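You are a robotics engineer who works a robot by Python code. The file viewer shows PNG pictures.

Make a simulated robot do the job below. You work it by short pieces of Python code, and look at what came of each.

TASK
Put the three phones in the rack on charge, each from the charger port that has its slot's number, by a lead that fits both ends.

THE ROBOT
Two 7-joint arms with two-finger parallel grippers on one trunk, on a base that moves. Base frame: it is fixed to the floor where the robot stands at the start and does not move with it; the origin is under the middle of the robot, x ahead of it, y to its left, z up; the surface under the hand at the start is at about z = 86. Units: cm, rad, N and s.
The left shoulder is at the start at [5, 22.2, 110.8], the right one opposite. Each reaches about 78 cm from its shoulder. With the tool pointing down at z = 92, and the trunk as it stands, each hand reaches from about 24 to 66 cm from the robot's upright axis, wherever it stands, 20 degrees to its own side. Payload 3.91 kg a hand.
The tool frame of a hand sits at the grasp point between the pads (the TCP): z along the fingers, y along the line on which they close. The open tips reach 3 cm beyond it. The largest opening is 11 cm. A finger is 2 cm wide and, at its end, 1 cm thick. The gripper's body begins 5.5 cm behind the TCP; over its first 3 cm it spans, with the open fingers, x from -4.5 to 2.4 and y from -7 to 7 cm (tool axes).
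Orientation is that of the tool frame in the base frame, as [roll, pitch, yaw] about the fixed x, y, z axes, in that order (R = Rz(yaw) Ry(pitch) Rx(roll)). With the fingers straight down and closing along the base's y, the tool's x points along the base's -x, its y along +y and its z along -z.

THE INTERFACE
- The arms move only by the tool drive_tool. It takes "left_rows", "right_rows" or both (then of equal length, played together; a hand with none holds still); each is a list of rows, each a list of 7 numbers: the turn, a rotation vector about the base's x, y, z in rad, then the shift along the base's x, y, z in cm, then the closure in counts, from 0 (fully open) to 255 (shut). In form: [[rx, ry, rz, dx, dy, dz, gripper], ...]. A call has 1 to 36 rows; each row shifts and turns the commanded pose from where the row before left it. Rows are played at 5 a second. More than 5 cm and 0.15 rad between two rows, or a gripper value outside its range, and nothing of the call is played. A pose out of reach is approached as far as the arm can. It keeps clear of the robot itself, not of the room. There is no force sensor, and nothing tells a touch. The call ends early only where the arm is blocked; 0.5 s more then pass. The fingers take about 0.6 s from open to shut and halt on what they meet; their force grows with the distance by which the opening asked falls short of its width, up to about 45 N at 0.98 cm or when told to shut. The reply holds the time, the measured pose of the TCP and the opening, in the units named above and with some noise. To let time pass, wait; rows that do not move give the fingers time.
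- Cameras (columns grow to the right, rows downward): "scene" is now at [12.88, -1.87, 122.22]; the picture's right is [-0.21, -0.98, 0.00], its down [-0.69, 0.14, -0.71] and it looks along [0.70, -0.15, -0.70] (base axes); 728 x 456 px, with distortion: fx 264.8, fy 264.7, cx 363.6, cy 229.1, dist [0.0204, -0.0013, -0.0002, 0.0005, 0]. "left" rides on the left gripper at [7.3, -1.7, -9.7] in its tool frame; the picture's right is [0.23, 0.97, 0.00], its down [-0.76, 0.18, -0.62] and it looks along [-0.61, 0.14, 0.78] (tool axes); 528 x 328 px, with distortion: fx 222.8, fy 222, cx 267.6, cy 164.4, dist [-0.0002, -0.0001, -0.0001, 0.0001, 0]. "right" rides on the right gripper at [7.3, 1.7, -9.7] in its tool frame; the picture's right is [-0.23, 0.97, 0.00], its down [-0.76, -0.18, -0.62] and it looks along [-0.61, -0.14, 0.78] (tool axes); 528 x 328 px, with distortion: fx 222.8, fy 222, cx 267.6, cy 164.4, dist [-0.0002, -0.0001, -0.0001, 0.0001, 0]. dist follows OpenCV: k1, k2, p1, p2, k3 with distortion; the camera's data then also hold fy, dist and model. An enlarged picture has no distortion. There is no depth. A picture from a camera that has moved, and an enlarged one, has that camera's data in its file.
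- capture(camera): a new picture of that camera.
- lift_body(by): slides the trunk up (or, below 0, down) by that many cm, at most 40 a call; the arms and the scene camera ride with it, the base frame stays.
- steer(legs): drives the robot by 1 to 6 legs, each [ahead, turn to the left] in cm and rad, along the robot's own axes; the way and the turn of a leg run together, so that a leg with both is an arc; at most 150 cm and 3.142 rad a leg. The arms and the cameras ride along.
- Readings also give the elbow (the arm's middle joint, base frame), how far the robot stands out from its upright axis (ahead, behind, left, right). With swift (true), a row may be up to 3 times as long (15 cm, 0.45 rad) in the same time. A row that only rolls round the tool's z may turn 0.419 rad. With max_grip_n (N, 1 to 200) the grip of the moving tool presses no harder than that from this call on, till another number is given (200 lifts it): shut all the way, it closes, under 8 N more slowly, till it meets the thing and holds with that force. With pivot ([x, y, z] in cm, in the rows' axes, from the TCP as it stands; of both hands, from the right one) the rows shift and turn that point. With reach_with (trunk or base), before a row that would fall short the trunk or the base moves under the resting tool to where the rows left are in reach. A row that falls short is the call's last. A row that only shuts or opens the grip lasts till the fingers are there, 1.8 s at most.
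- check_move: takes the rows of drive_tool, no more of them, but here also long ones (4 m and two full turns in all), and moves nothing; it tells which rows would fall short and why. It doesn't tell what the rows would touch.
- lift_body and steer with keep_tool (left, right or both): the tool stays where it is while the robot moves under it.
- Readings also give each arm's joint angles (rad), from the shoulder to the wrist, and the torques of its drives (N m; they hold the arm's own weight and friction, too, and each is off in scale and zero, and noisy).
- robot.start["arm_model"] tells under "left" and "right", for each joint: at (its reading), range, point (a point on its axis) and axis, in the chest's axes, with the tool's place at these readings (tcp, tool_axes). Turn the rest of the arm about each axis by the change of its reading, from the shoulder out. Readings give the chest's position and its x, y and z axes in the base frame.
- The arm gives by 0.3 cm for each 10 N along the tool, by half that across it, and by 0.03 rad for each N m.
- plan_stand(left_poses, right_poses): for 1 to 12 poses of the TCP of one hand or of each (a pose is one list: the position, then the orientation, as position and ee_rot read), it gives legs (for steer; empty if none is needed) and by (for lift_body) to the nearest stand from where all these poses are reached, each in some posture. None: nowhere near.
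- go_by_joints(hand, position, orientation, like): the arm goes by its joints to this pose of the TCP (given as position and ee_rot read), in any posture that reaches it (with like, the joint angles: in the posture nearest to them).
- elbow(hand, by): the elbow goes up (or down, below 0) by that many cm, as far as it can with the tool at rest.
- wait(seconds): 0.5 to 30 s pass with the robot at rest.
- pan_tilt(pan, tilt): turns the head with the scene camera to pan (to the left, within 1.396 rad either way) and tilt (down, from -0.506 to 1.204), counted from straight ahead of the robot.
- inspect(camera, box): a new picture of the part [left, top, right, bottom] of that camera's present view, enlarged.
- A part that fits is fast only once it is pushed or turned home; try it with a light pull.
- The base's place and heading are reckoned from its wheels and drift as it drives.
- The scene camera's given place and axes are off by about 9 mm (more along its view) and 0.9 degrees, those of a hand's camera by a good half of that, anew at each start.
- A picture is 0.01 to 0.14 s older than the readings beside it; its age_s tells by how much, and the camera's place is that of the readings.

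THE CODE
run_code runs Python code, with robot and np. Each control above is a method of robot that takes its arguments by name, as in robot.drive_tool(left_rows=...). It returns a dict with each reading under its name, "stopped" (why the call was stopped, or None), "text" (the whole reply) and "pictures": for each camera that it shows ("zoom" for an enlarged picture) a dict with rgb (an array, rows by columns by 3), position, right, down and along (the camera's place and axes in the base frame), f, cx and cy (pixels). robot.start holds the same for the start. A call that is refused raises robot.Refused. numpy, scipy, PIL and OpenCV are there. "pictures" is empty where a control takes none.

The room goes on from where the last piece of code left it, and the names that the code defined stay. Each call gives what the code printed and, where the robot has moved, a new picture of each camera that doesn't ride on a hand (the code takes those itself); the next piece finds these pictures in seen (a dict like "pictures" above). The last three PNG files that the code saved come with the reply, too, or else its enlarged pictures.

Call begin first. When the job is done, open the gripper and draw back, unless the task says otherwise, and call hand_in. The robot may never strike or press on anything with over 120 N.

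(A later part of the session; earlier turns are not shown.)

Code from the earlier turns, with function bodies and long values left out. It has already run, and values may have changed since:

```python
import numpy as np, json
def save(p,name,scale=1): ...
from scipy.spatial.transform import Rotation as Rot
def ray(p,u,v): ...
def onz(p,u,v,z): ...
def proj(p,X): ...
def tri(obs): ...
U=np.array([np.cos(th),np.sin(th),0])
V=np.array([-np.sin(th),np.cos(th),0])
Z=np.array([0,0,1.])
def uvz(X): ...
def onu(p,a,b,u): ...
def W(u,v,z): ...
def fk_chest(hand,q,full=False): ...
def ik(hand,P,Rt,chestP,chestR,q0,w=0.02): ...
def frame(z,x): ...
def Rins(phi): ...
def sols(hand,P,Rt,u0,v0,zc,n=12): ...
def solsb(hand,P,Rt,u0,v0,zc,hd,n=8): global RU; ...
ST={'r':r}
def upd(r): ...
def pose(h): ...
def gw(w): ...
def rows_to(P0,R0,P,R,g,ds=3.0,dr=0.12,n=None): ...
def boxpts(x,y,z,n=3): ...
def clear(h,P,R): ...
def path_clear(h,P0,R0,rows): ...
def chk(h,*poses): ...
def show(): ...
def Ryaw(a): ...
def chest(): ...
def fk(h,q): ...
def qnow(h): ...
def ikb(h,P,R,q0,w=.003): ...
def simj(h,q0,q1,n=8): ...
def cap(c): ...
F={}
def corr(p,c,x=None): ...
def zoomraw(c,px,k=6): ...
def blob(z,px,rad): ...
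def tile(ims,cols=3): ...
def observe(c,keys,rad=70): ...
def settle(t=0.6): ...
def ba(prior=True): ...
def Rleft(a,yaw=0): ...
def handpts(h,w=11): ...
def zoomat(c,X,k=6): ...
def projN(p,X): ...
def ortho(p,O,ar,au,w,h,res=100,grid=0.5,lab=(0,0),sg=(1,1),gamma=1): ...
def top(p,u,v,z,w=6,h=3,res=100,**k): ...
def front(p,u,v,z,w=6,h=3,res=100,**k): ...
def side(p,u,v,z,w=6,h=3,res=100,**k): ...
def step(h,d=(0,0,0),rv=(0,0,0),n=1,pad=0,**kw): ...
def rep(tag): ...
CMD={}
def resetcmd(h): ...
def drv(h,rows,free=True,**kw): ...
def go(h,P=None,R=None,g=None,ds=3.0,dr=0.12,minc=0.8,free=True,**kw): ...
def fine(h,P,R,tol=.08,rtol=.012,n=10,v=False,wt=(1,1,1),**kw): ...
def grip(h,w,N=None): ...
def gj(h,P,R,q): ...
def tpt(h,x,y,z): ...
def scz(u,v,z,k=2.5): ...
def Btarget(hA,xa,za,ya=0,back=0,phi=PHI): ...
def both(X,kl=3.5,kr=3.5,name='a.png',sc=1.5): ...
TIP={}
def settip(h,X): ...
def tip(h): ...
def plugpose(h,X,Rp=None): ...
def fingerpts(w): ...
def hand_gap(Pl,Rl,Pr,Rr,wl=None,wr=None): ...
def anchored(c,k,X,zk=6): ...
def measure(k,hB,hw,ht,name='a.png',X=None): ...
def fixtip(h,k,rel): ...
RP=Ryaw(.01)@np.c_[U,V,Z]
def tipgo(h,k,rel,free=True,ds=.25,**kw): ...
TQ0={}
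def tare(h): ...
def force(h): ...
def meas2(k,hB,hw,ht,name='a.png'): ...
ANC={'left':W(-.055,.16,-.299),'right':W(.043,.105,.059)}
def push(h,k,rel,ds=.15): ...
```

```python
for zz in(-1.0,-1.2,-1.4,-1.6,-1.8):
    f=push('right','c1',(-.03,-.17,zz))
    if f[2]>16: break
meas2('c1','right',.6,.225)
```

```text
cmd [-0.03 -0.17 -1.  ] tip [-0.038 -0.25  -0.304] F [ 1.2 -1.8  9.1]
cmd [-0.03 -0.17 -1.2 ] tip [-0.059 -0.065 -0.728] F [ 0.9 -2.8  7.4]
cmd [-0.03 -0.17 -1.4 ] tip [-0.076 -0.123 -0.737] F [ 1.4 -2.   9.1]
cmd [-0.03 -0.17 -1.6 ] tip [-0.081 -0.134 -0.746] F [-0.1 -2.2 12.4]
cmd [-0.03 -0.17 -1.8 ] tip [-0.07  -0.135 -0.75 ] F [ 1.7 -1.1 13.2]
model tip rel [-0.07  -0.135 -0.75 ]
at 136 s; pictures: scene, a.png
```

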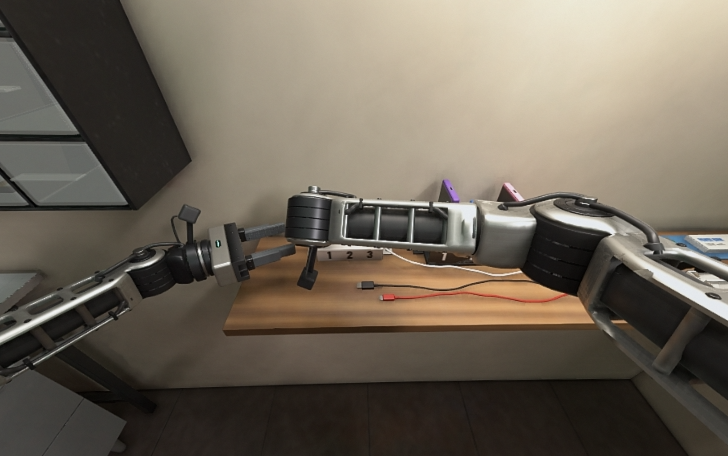

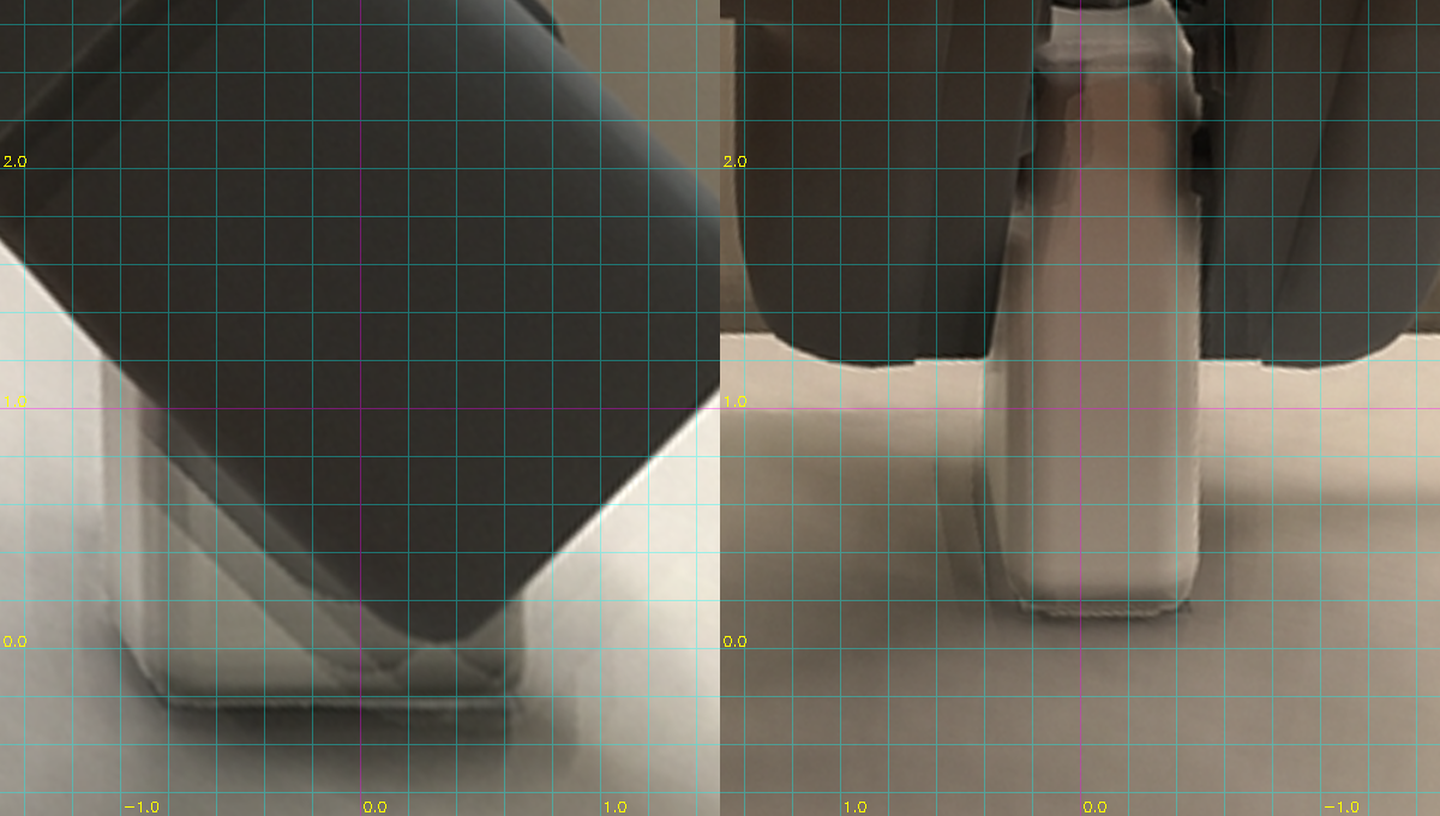

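```python
for zz in(-1.0,-.7,-.55,-.45):
    f=push('right','c1',(-.05,-.14,zz),ds=.25)
    if f[2]<-2.2: break
meas2('c1','right',.6,.225)
```

```text
cmd [-0.05 -0.14 -1.  ] tip [-0.073 -0.125 -0.748] F [ 2.  -1.8  1.7]
cmd [-0.05 -0.14 -0.7 ] tip [ 0.05  -0.159 -0.807] F [ 3.7  1.4 -8.7]
model tip rel [ 0.05  -0.159 -0.807]
at 138 s; pictures: scene, a.png
```

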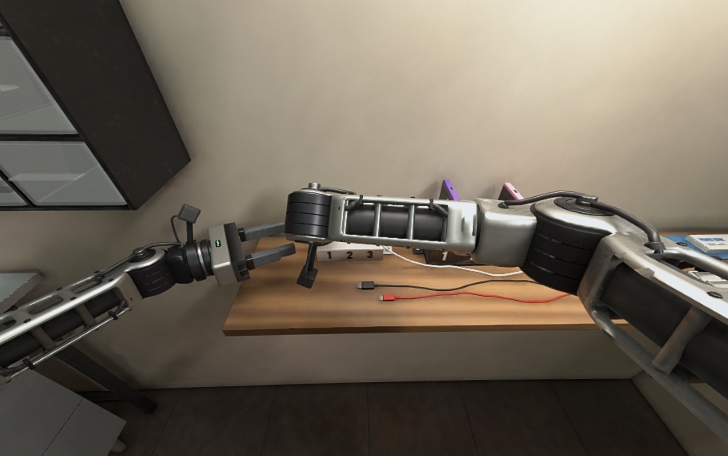

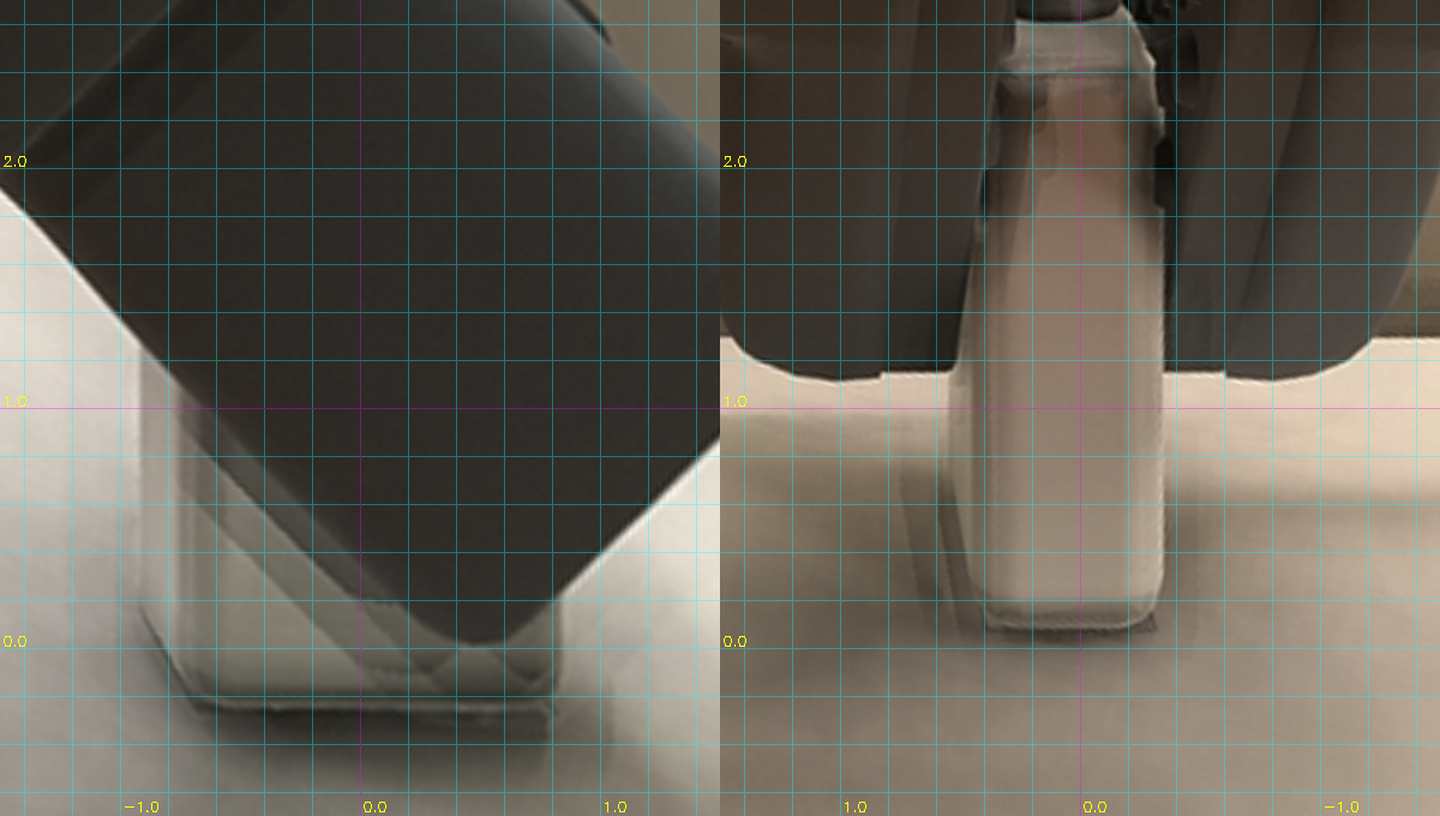

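```python
push('right','c1',(-.05,-.14,-1.25),ds=.25);push('right','c1',(-.05,-.14,-1.0),ds=.25)
grip('right',2.2)
def back(h,d,ds=1.0,**k): P,R,_=CMD[h];go(h,P-R[:,2]*d,R,ds=ds,**k)
back('right',4,minc=-9)
zl,zr=both(F['c1']+W(0,0,1.2),5,4)
go('right',W(44,30,103),Rins(.7));go('right',W(41,8,104),Ryaw(.4)@Rins(.6))
save(scz(52,18,88,2),'b.png',1.5);show()
```

```text
cmd [-0.05 -0.14 -1.25] tip [ 0.049 -0.14  -0.802] F [ 2.8 -0.1  1.9]
cmd [-0.05 -0.14 -1.  ] tip [ 0.037 -0.15  -0.801] F [ 1.2 -1.6  1.1]
right width 2.15
left [53.967 51.694 93.41 ] z [ 0.455 -0.888 -0.07 ] x [ 0.033 -0.062  0.998] w 5.97 q [ 0.525  0.951 -0.819  1.613 -0.443  0.599 -1.733] el [19.654 80.515 99.84 ]
right [ 41.034   8.153 103.97 ] z [ 0.52   0.223 -0.825] x [-0.761 -0.319 -0.565] w 2.15 q [ 1.445  1.499 -1.253  2.384  1.424 -1.175  0.515] el [ 11.446 -16.707 115.55 ]
chest [11.73, 33.58, 115.14] t 146.8
at 147 s; pictures: scene, a.png, b.png
```

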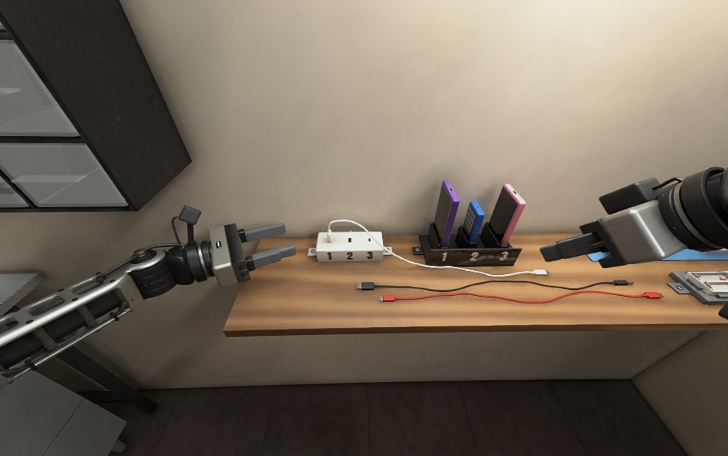

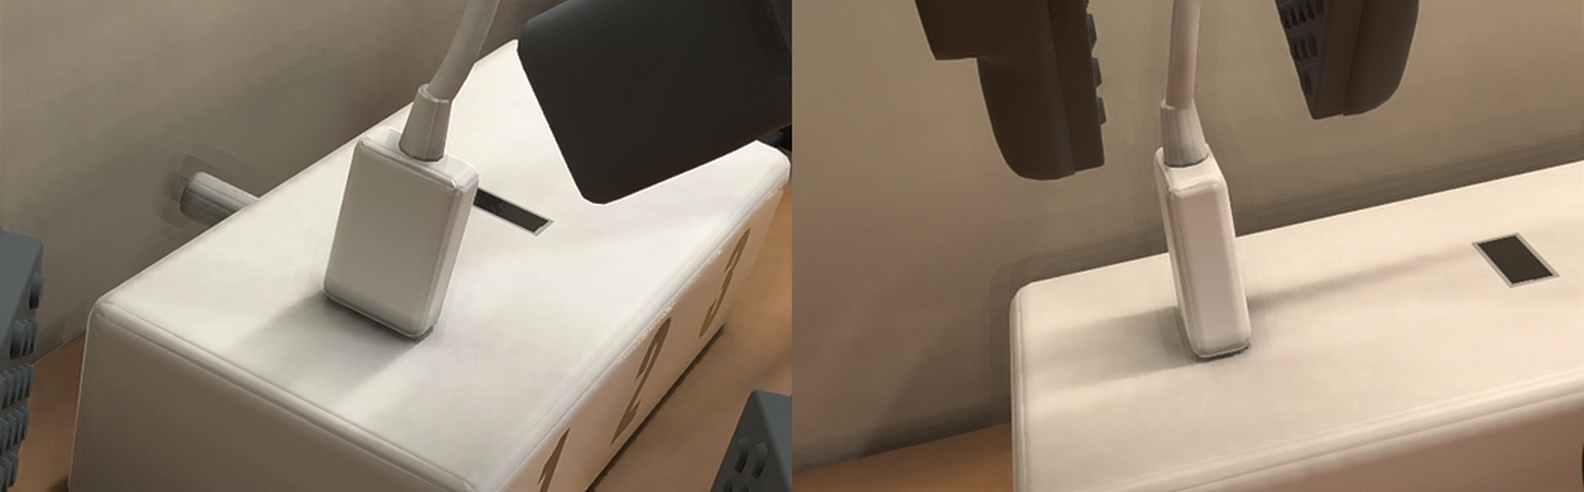

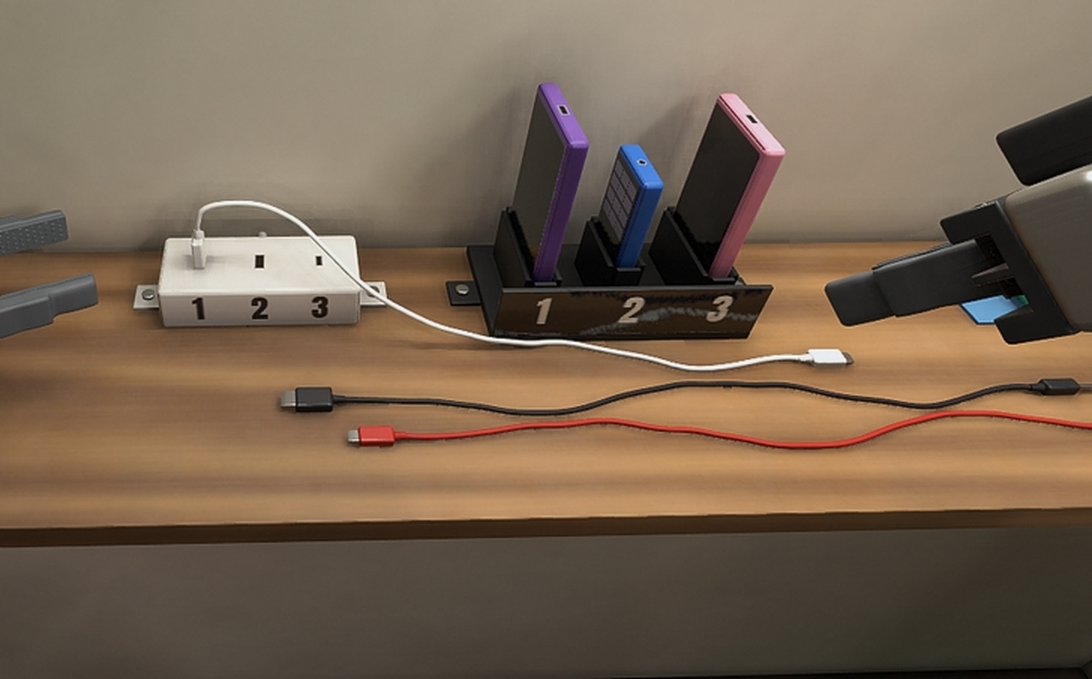

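```python
w1=(W(48,49,96),Rleft(1.5,.55));w2=(W(45,42,99),Rleft(1.0,.3));w3=(W(48.75,35.3,93),Rleft(0))
chk('left',w1,w2,w3)
go('left',*w1,g=gw(2.6),minc=.7);go('left',*w2,minc=1.5);go('left',*w3,minc=1.5)
go('right',W(39.5,21,90.5),Ryaw(.6)@Rins(.72))
go('left',W(48.75,35.3,90.4),Rleft(0),ds=1)
zl=zoomat('left',W(48.75,34.3,86.8),3.5);zr=zoomat('right',W(48.75,34.3,87),5)
save(tile([top(zl,48.75,34.3,86.8,6,4),front(zr,47.95,34.3,87,6,4)],2),'c.png',1.3);show()
```

```text
clear (np.float64(2.0), 'shelf') clear (np.float64(2.8), 'cab') clear (np.float64(4.8), 'cab') every row is in reach
left [48.791 35.42  90.28 ] z [-0.007 -0.    -1.   ] x [ 0.002 -1.     0.   ] w 2.63 q [ 1.731  0.183 -1.974  1.466 -1.36   1.222 -0.335] el [ 38.154  60.457 118.75 ]
right [39.645 21.068 90.72 ] z [ 0.544  0.372 -0.752] x [-0.618 -0.429 -0.659] w 2.15 q [ 1.114  1.124 -1.548  2.45   0.585 -0.976  0.922] el [ 20.429 -13.171 108.36 ]
chest [11.66, 33.47, 114.91] t 154.9
at 155 s; pictures: scene, c.png
```

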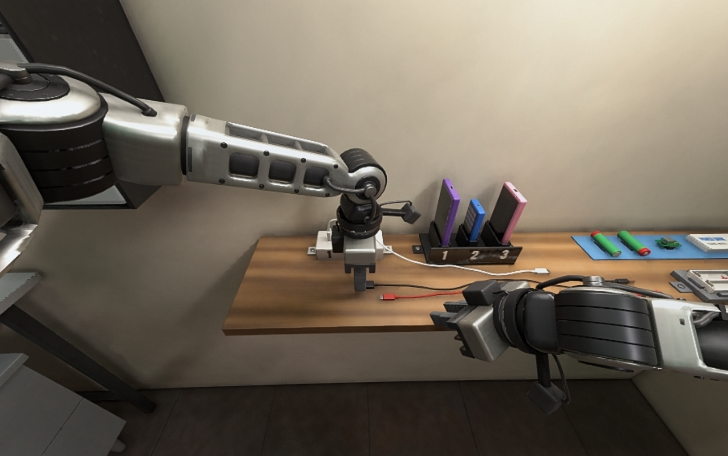

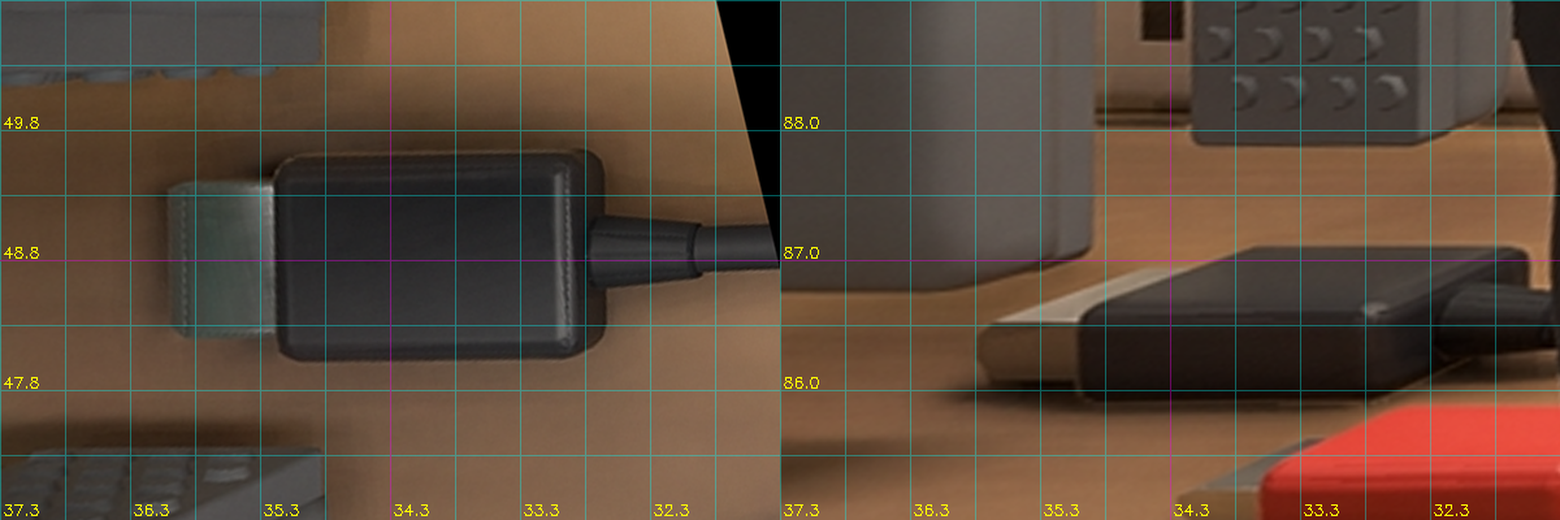

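```python
fine('left',W(48.77,35.3,89.15),Rleft(0),tol=.1);Pg=uvz(pose('left')[0]);print(Pg)
grip('left',0,25)
go('left',W(48.5,35.3,92),ds=1)
zl2=zoomat('left',tpt('left',1.2,0,2.5),3.5);zr2=zoomat('right',tpt('left',1.2,0,2.5),5)
go('left',W(48,35,95),Rleft(.7),dr=.08)
go('left',W(48,35,97.5),Rleft(np.pi/2),dr=.08)
go('right',W(41,22,97),Ryaw(.3)@Rins(.75),g=gw(2.4))
PB,RB=Btarget('left',.7,2.78,back=3.0)
chk('right',(W(42,29,103),RB),(PB,RB))
go('right',W(42,29,103),RB);go('right',PB,RB)
X=tpt('left',1.6,0,2.78);zl,zr=both(X);u_,v_,z_=uvz(X);print(uvz(X))
save(tile([side(zl,u_,v_+.4,z_,5,5,gamma=.6),front(zr,u_-.8,v_,z_,5,5,gamma=.6)],2),'b.png',1.3)
```

```text
left fine 6 err [-0.04  -0.049  0.02 ] [-0.001 -0.004  0.003]
[48.73  35.251 89.17 ]
left width 1.48
clear (np.float64(12.9), 'ph1') clear (np.float64(15.2), 'ph1') every row is in reach
[47.943 32.229 99.057]
at 169 s; pictures: scene, a.png, b.png
```

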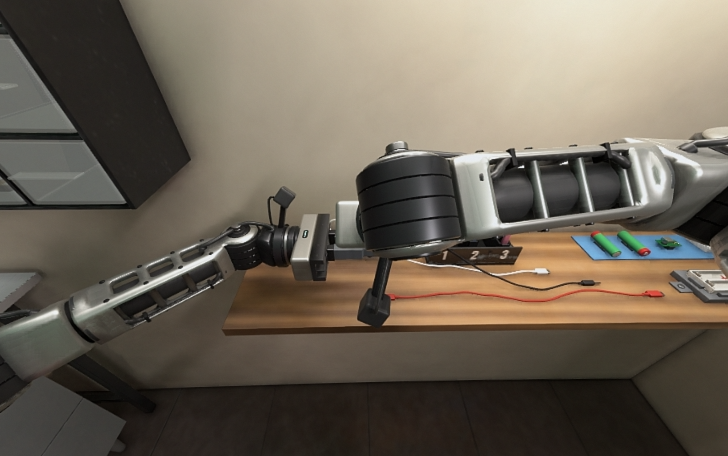

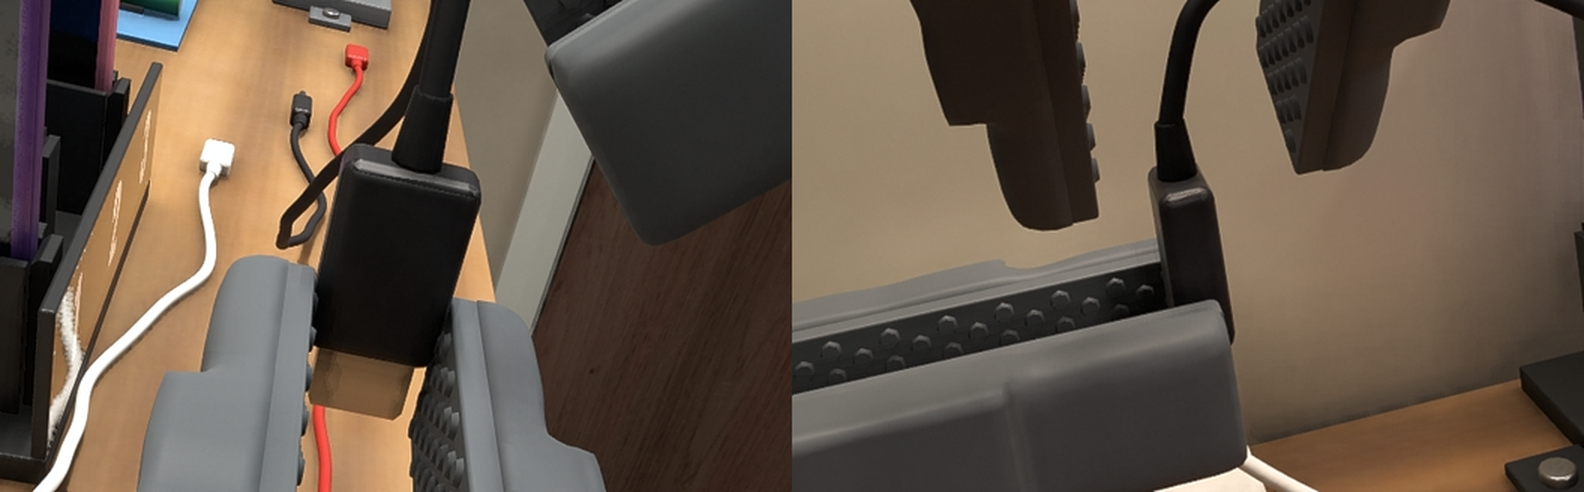

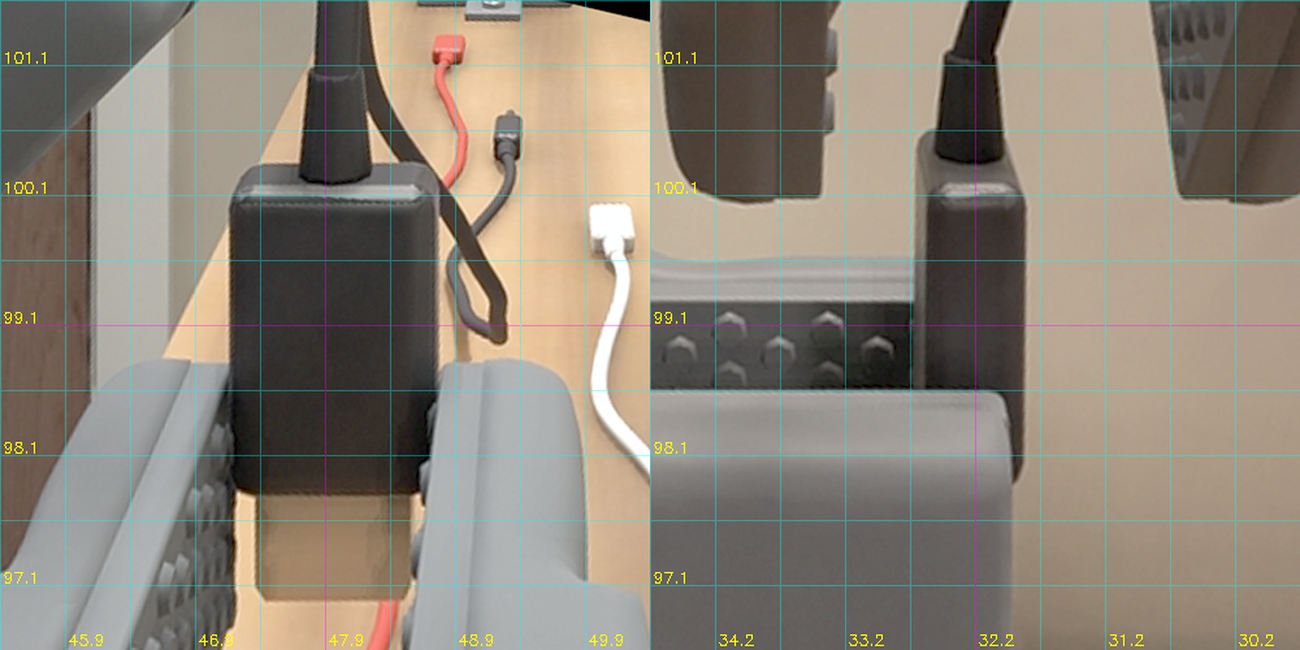

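```python
PB,RB=Btarget('left',.75,2.79,back=0.6);go('right',PB,RB,ds=.8)
PB,RB=Btarget('left',.75,2.79);fine('right',PB,RB,tol=.09,wt=(.8,1,.8))
zl,zr=both(X)
print(uvz(X),'apex',uvz(tpt('right',1,0,3)))
save(tile([side(zl,u_,v_+.4,z_,5,5,gamma=.6),front(zr,u_-.8,v_,z_,5,5,gamma=.6)],2),'b.png',1.3)
```

```text
right fine 6 err [ 0.031  0.046 -0.044] [-0.002  0.     0.002]
[47.943 32.229 99.057] apex [47.99  32.252 98.191]
at 173 s; pictures: scene, a.png, b.png
```

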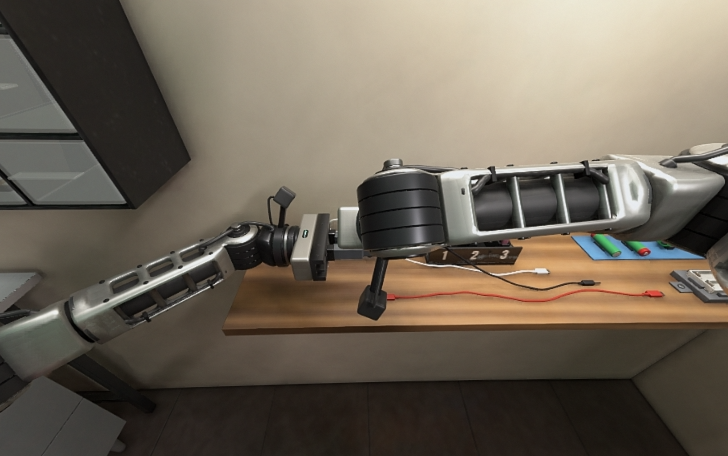

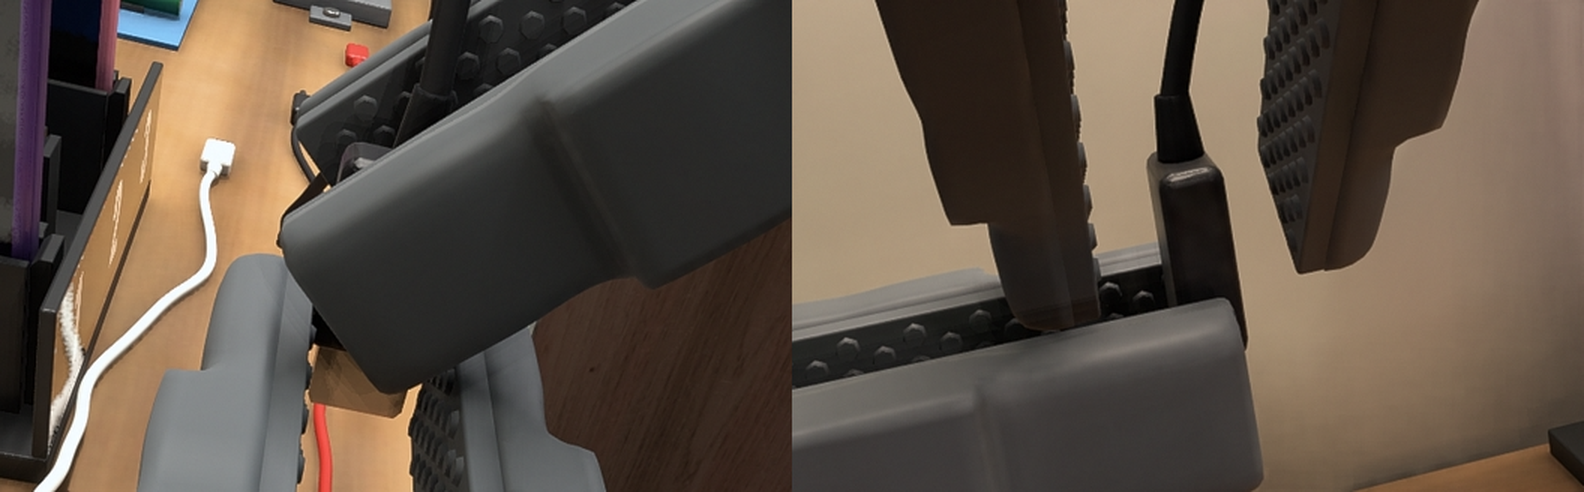

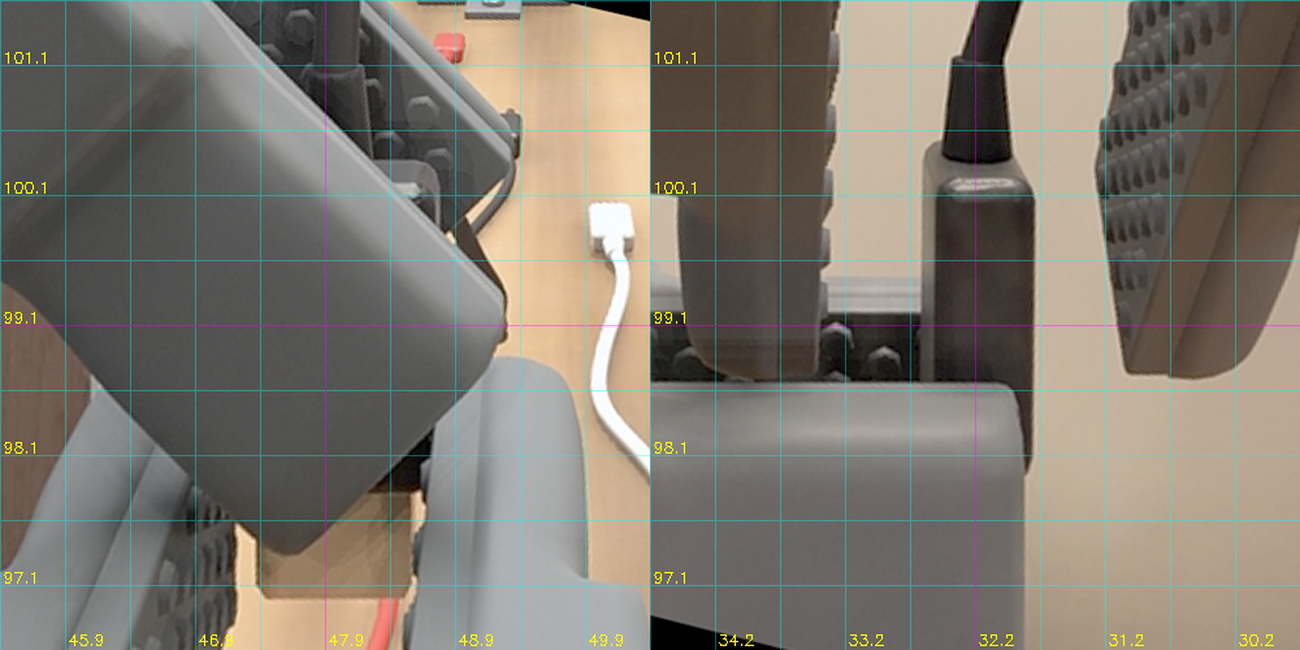

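```python
PB,RB=Btarget('left',.75,2.84);fine('right',PB,RB,tol=.09,wt=(.7,1,.7))
grip('right',0,40);grip('left',2.6)
go('left',CMD['left'][0]+W(0,0,-.5),ds=.5)
go('left',CMD['left'][0]+W(0,4,0),ds=1)
Xb=tpt('right',1,0,3)
zl,zr=both(Xb,name='b.png')
u_,v_,z_=uvz(Xb);print(uvz(Xb))
save(tile([side(zl,u_,v_+.22,z_,5,5,gamma=.6),front(zr,u_-.6,v_,z_,5,5,gamma=.6)],2),'c.png',1.3);show()
```

```text
right fine 1 err [0.07  0.032 0.004] [-0.002  0.     0.002]
right width 0.68
left width 2.58
[48.015 32.243 98.231]
left [47.935 39.206 97.02 ] z [ 0.001 -1.     0.003] x [-0.005  0.003  1.   ] w 2.58 q [ 0.77   0.757 -1.033  1.627 -0.513  0.829 -1.632] el [25.772 76.117 99.18 ]
right [ 46.602  32.24  101.06 ] z [ 0.707  0.002 -0.707] x [-0.707 -0.002 -0.707] w 0.68 q [ 1.522  0.372 -1.541  2.135  0.756 -1.714  1.665] el [ 36.12    3.329 113.63 ]
chest [11.7, 33.48, 115.09] t 177.5
at 178 s; pictures: scene, b.png, c.png
```

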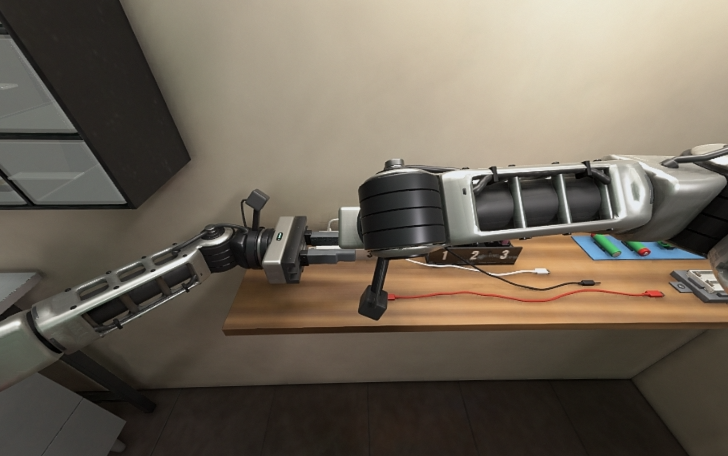

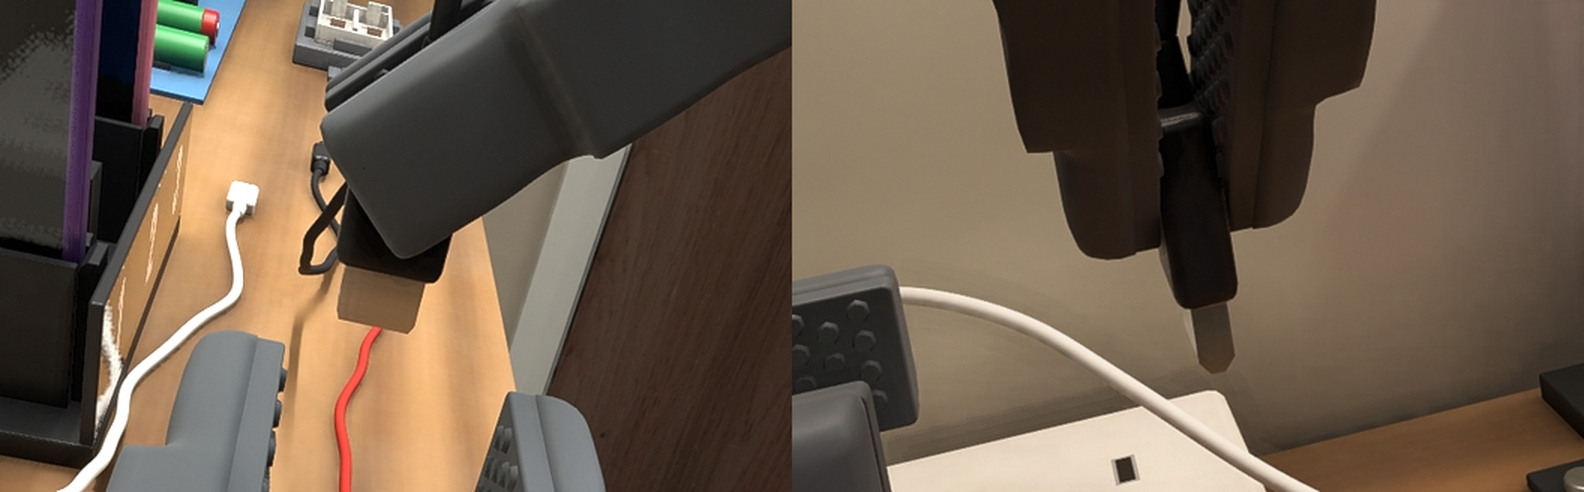

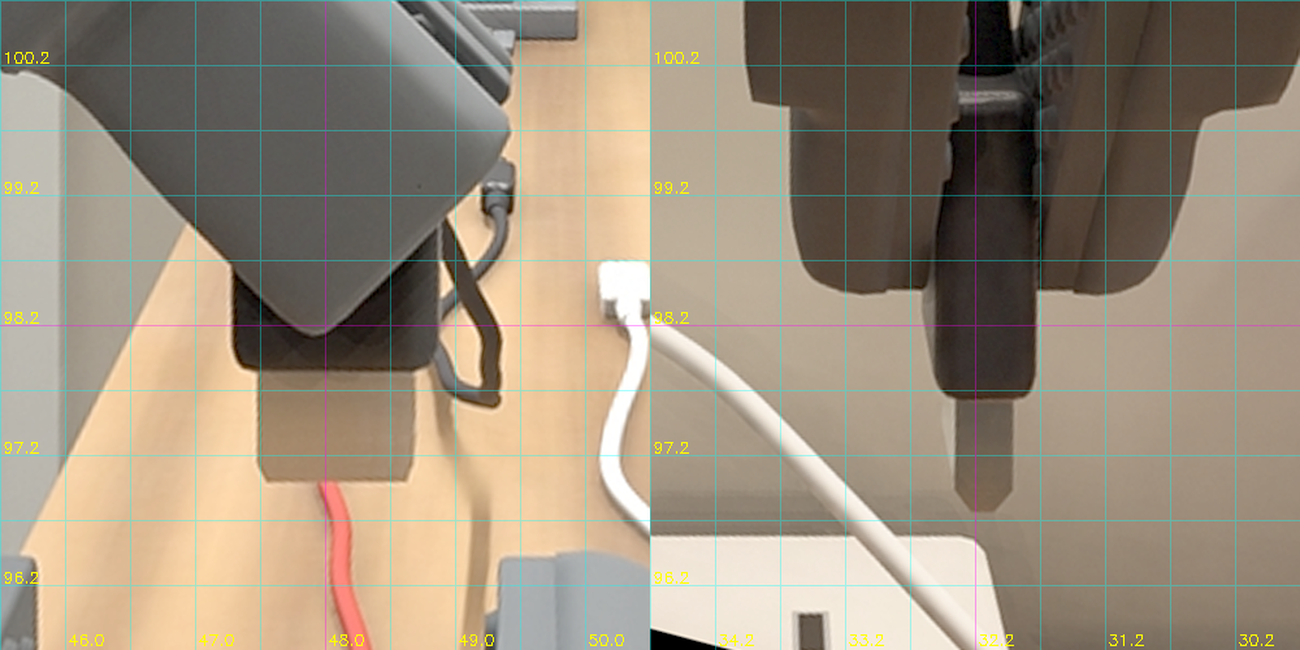

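```python
settip('right',W(48.05,32.2,96.85))
PB,RB=plugpose('right',F['c2']+W(0,0,-1))
for Pv,Rv in [(W(51.5,49.5,94.2),Rleft(1.5,.55)),(W(52,49,94.2),Rleft(1.5,.6)),(W(52.5,48.5,94.4),Rleft(1.5,.55))]:
    print(hand_gap(Pv,Rv,PB,RB,5),clear('left',Pv,Rv))
Pv,Rv=W(51.5,49.5,94.2),Rleft(1.5,.55)
go('left',W(47,40,96),Rleft(1.55,.45),minc=1.5);go('left',W(48,48,95),Rv,minc=1.5);go('left',Pv,Rv,g=gw(5),minc=1.0)
go('right',*plugpose('right',W(54,36,97.5)),ds=2)
go('right',*plugpose('right',F['c2']+W(1.2,0,7.5)),ds=1.5)
zl,zr=both(F['c2']+W(0,0,4),2.2,1.6);show()
```

```text
0.9366750179502301 (np.float64(1.9), 'shelf')
0.2550317616160287 (np.float64(1.9), 'shelf')
0.4104214114859011 (np.float64(2.1), 'shelf')
left [51.555 49.582 94.24 ] z [ 0.525 -0.848 -0.069] x [ 0.038 -0.057  0.998] w 5.01 q [ 0.428  0.993 -0.773  1.82  -0.496  0.384 -1.679] el [17.941 81.398 99.6  ]
right [ 58.215  37.509 101.24 ] z [ 0.707  0.002 -0.707] x [-0.707 -0.002 -0.707] w 0.68 q [ 1.531  0.159 -1.531  1.562  0.757 -1.461  1.412] el [ 37.598   9.959 113.67 ]
chest [11.71, 33.47, 115.11] t 183.7
at 184 s; pictures: scene, a.png
```

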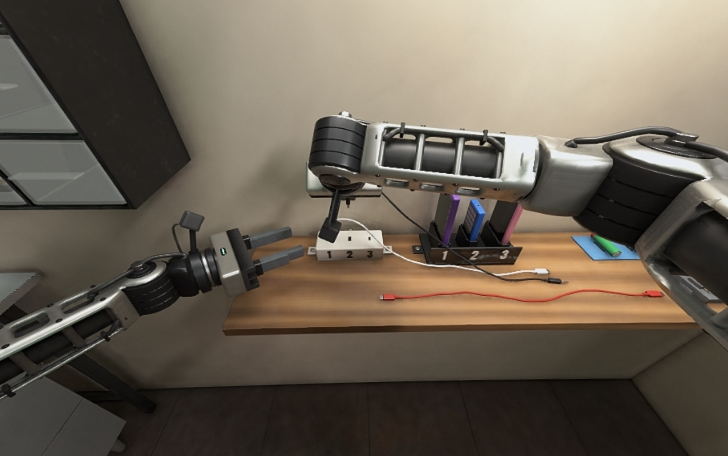

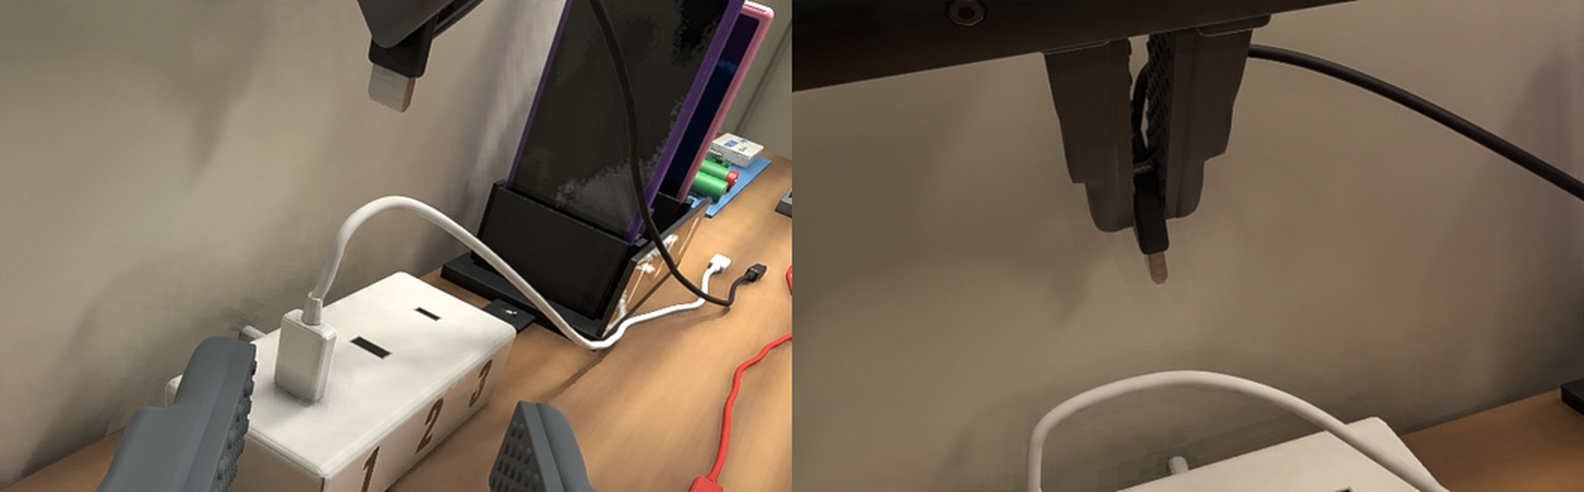

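```python
def curve3d(zl,cl,zr,cr):
    cr=np.array(cr,float);s=np.linspace(0,len(cr)-1,400);C=np.c_[np.interp(s,range(len(cr)),cr[:,0]),np.interp(s,range(len(cr)),cr[:,1])]
    for p in cl:
        o,d=ray(zl,*p);X=o+np.linspace(8,50,600)[:,None]*d;q=projN(zr,X);D=np.linalg.norm(q[:,None]-C[None],axis=2);i=np.unravel_index(D.argmin(),D.shape)
        print(uvz(X[i[0]]),round(D.min(),1))
fl=lambda x,y:(527-(x-792)/1.5,327-y/1.5)
curve3d(zl,[(x/1.5,y/1.5) for x,y in[(330,262),(360,213),(396,202),(430,213),(470,240),(510,276)]],zr,[fl(*p) for p in[(1034,490),(1038,430),(1060,405),(1120,383),(1190,377),(1260,388),(1330,418),(1400,462),(1440,490)]])
Pv=W(51.3,51,94.0);print(hand_gap(Pv,Rv,PB,RB,5),clear('left',Pv,Rv));go('left',Pv,Rv,minc=1)
```

```text
[62.737 34.279 90.403] 0.3
[59.077 39.146 94.603] 3.0
[58.002 39.128 95.335] 3.0
[56.074 40.875 96.068] 0.4
[57.314 34.374 93.535] 0.4
[56.043 32.644 92.34 ] 0.3
2.276821988766026 (np.float64(1.7), 'shelf')
at 184 s; pictures: scene
```

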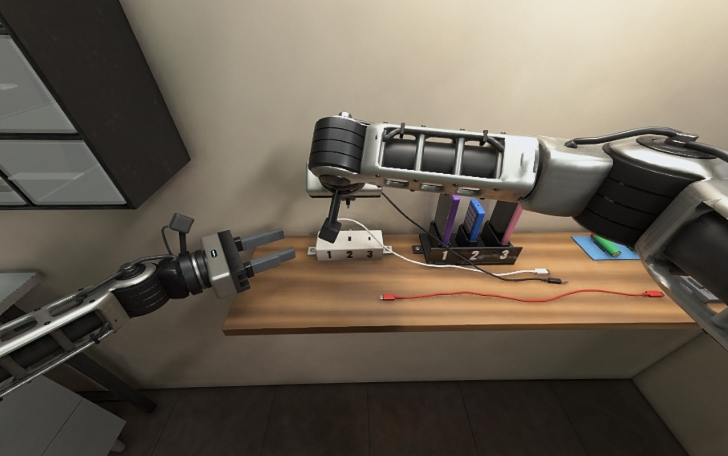

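```python
tare('right')
for rel in[(1.8,0,7),(1.8,0,3.6),(.6,0,2.6)]:
    go('right',*plugpose('right',F['c2']+W(*rel),RP),ds=.7,minc=1)
print(force('right'))
zl,zr=both(F['c2']+W(0,0,3),2.5,2,name='b.png')
```

```text
[ 1.313  0.116 -0.643]
at 188 s; pictures: scene, b.png
```

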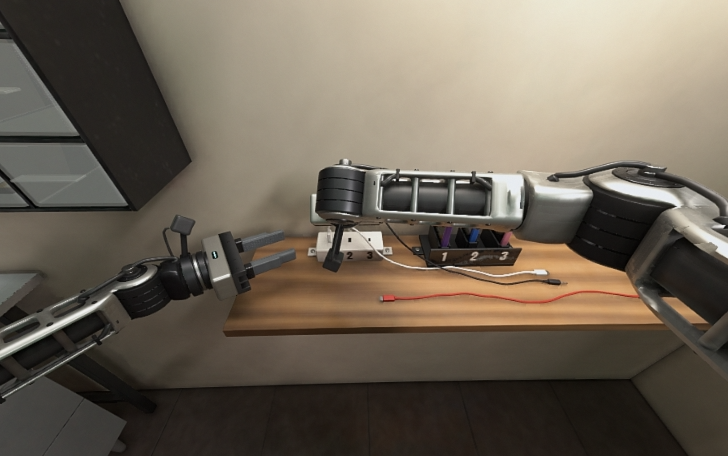

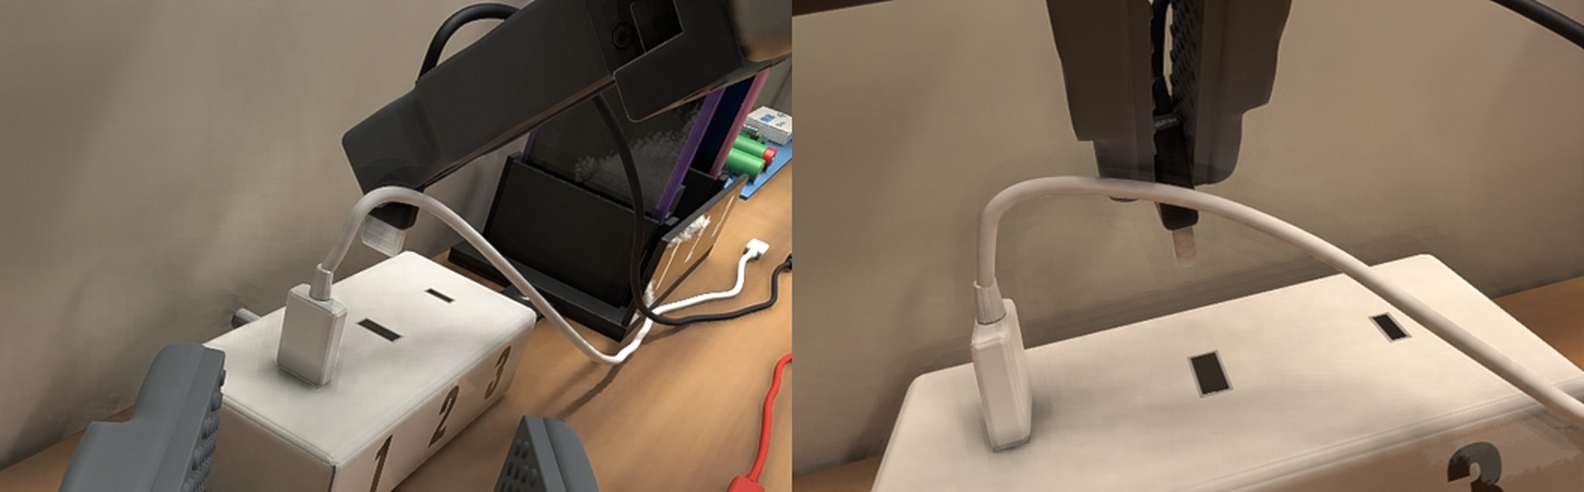

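```python
for rel in[(0,0,1.6),(0,0,.7)]:
    go('right',*plugpose('right',F['c2']+W(*rel),RP),ds=.5,minc=1)
print(force('right'))
zA,zB=measure('c2','right',.6,.225)
zl,zr=both(F['c2']+W(0,0,2),2.5,2,name='b.png')
```

```text
[ 0.708 -0.142 -0.074]
left anchor shift [ 0.084  0.161 -0.225]
right anchor shift [-0.009  0.057 -0.029]
model tip rel [-0.045  0.092  0.754] camA rel [-10.582  22.488  12.092] camB rel [-14.143   1.533   7.355]
at 190 s; pictures: scene, a.png, b.png
```

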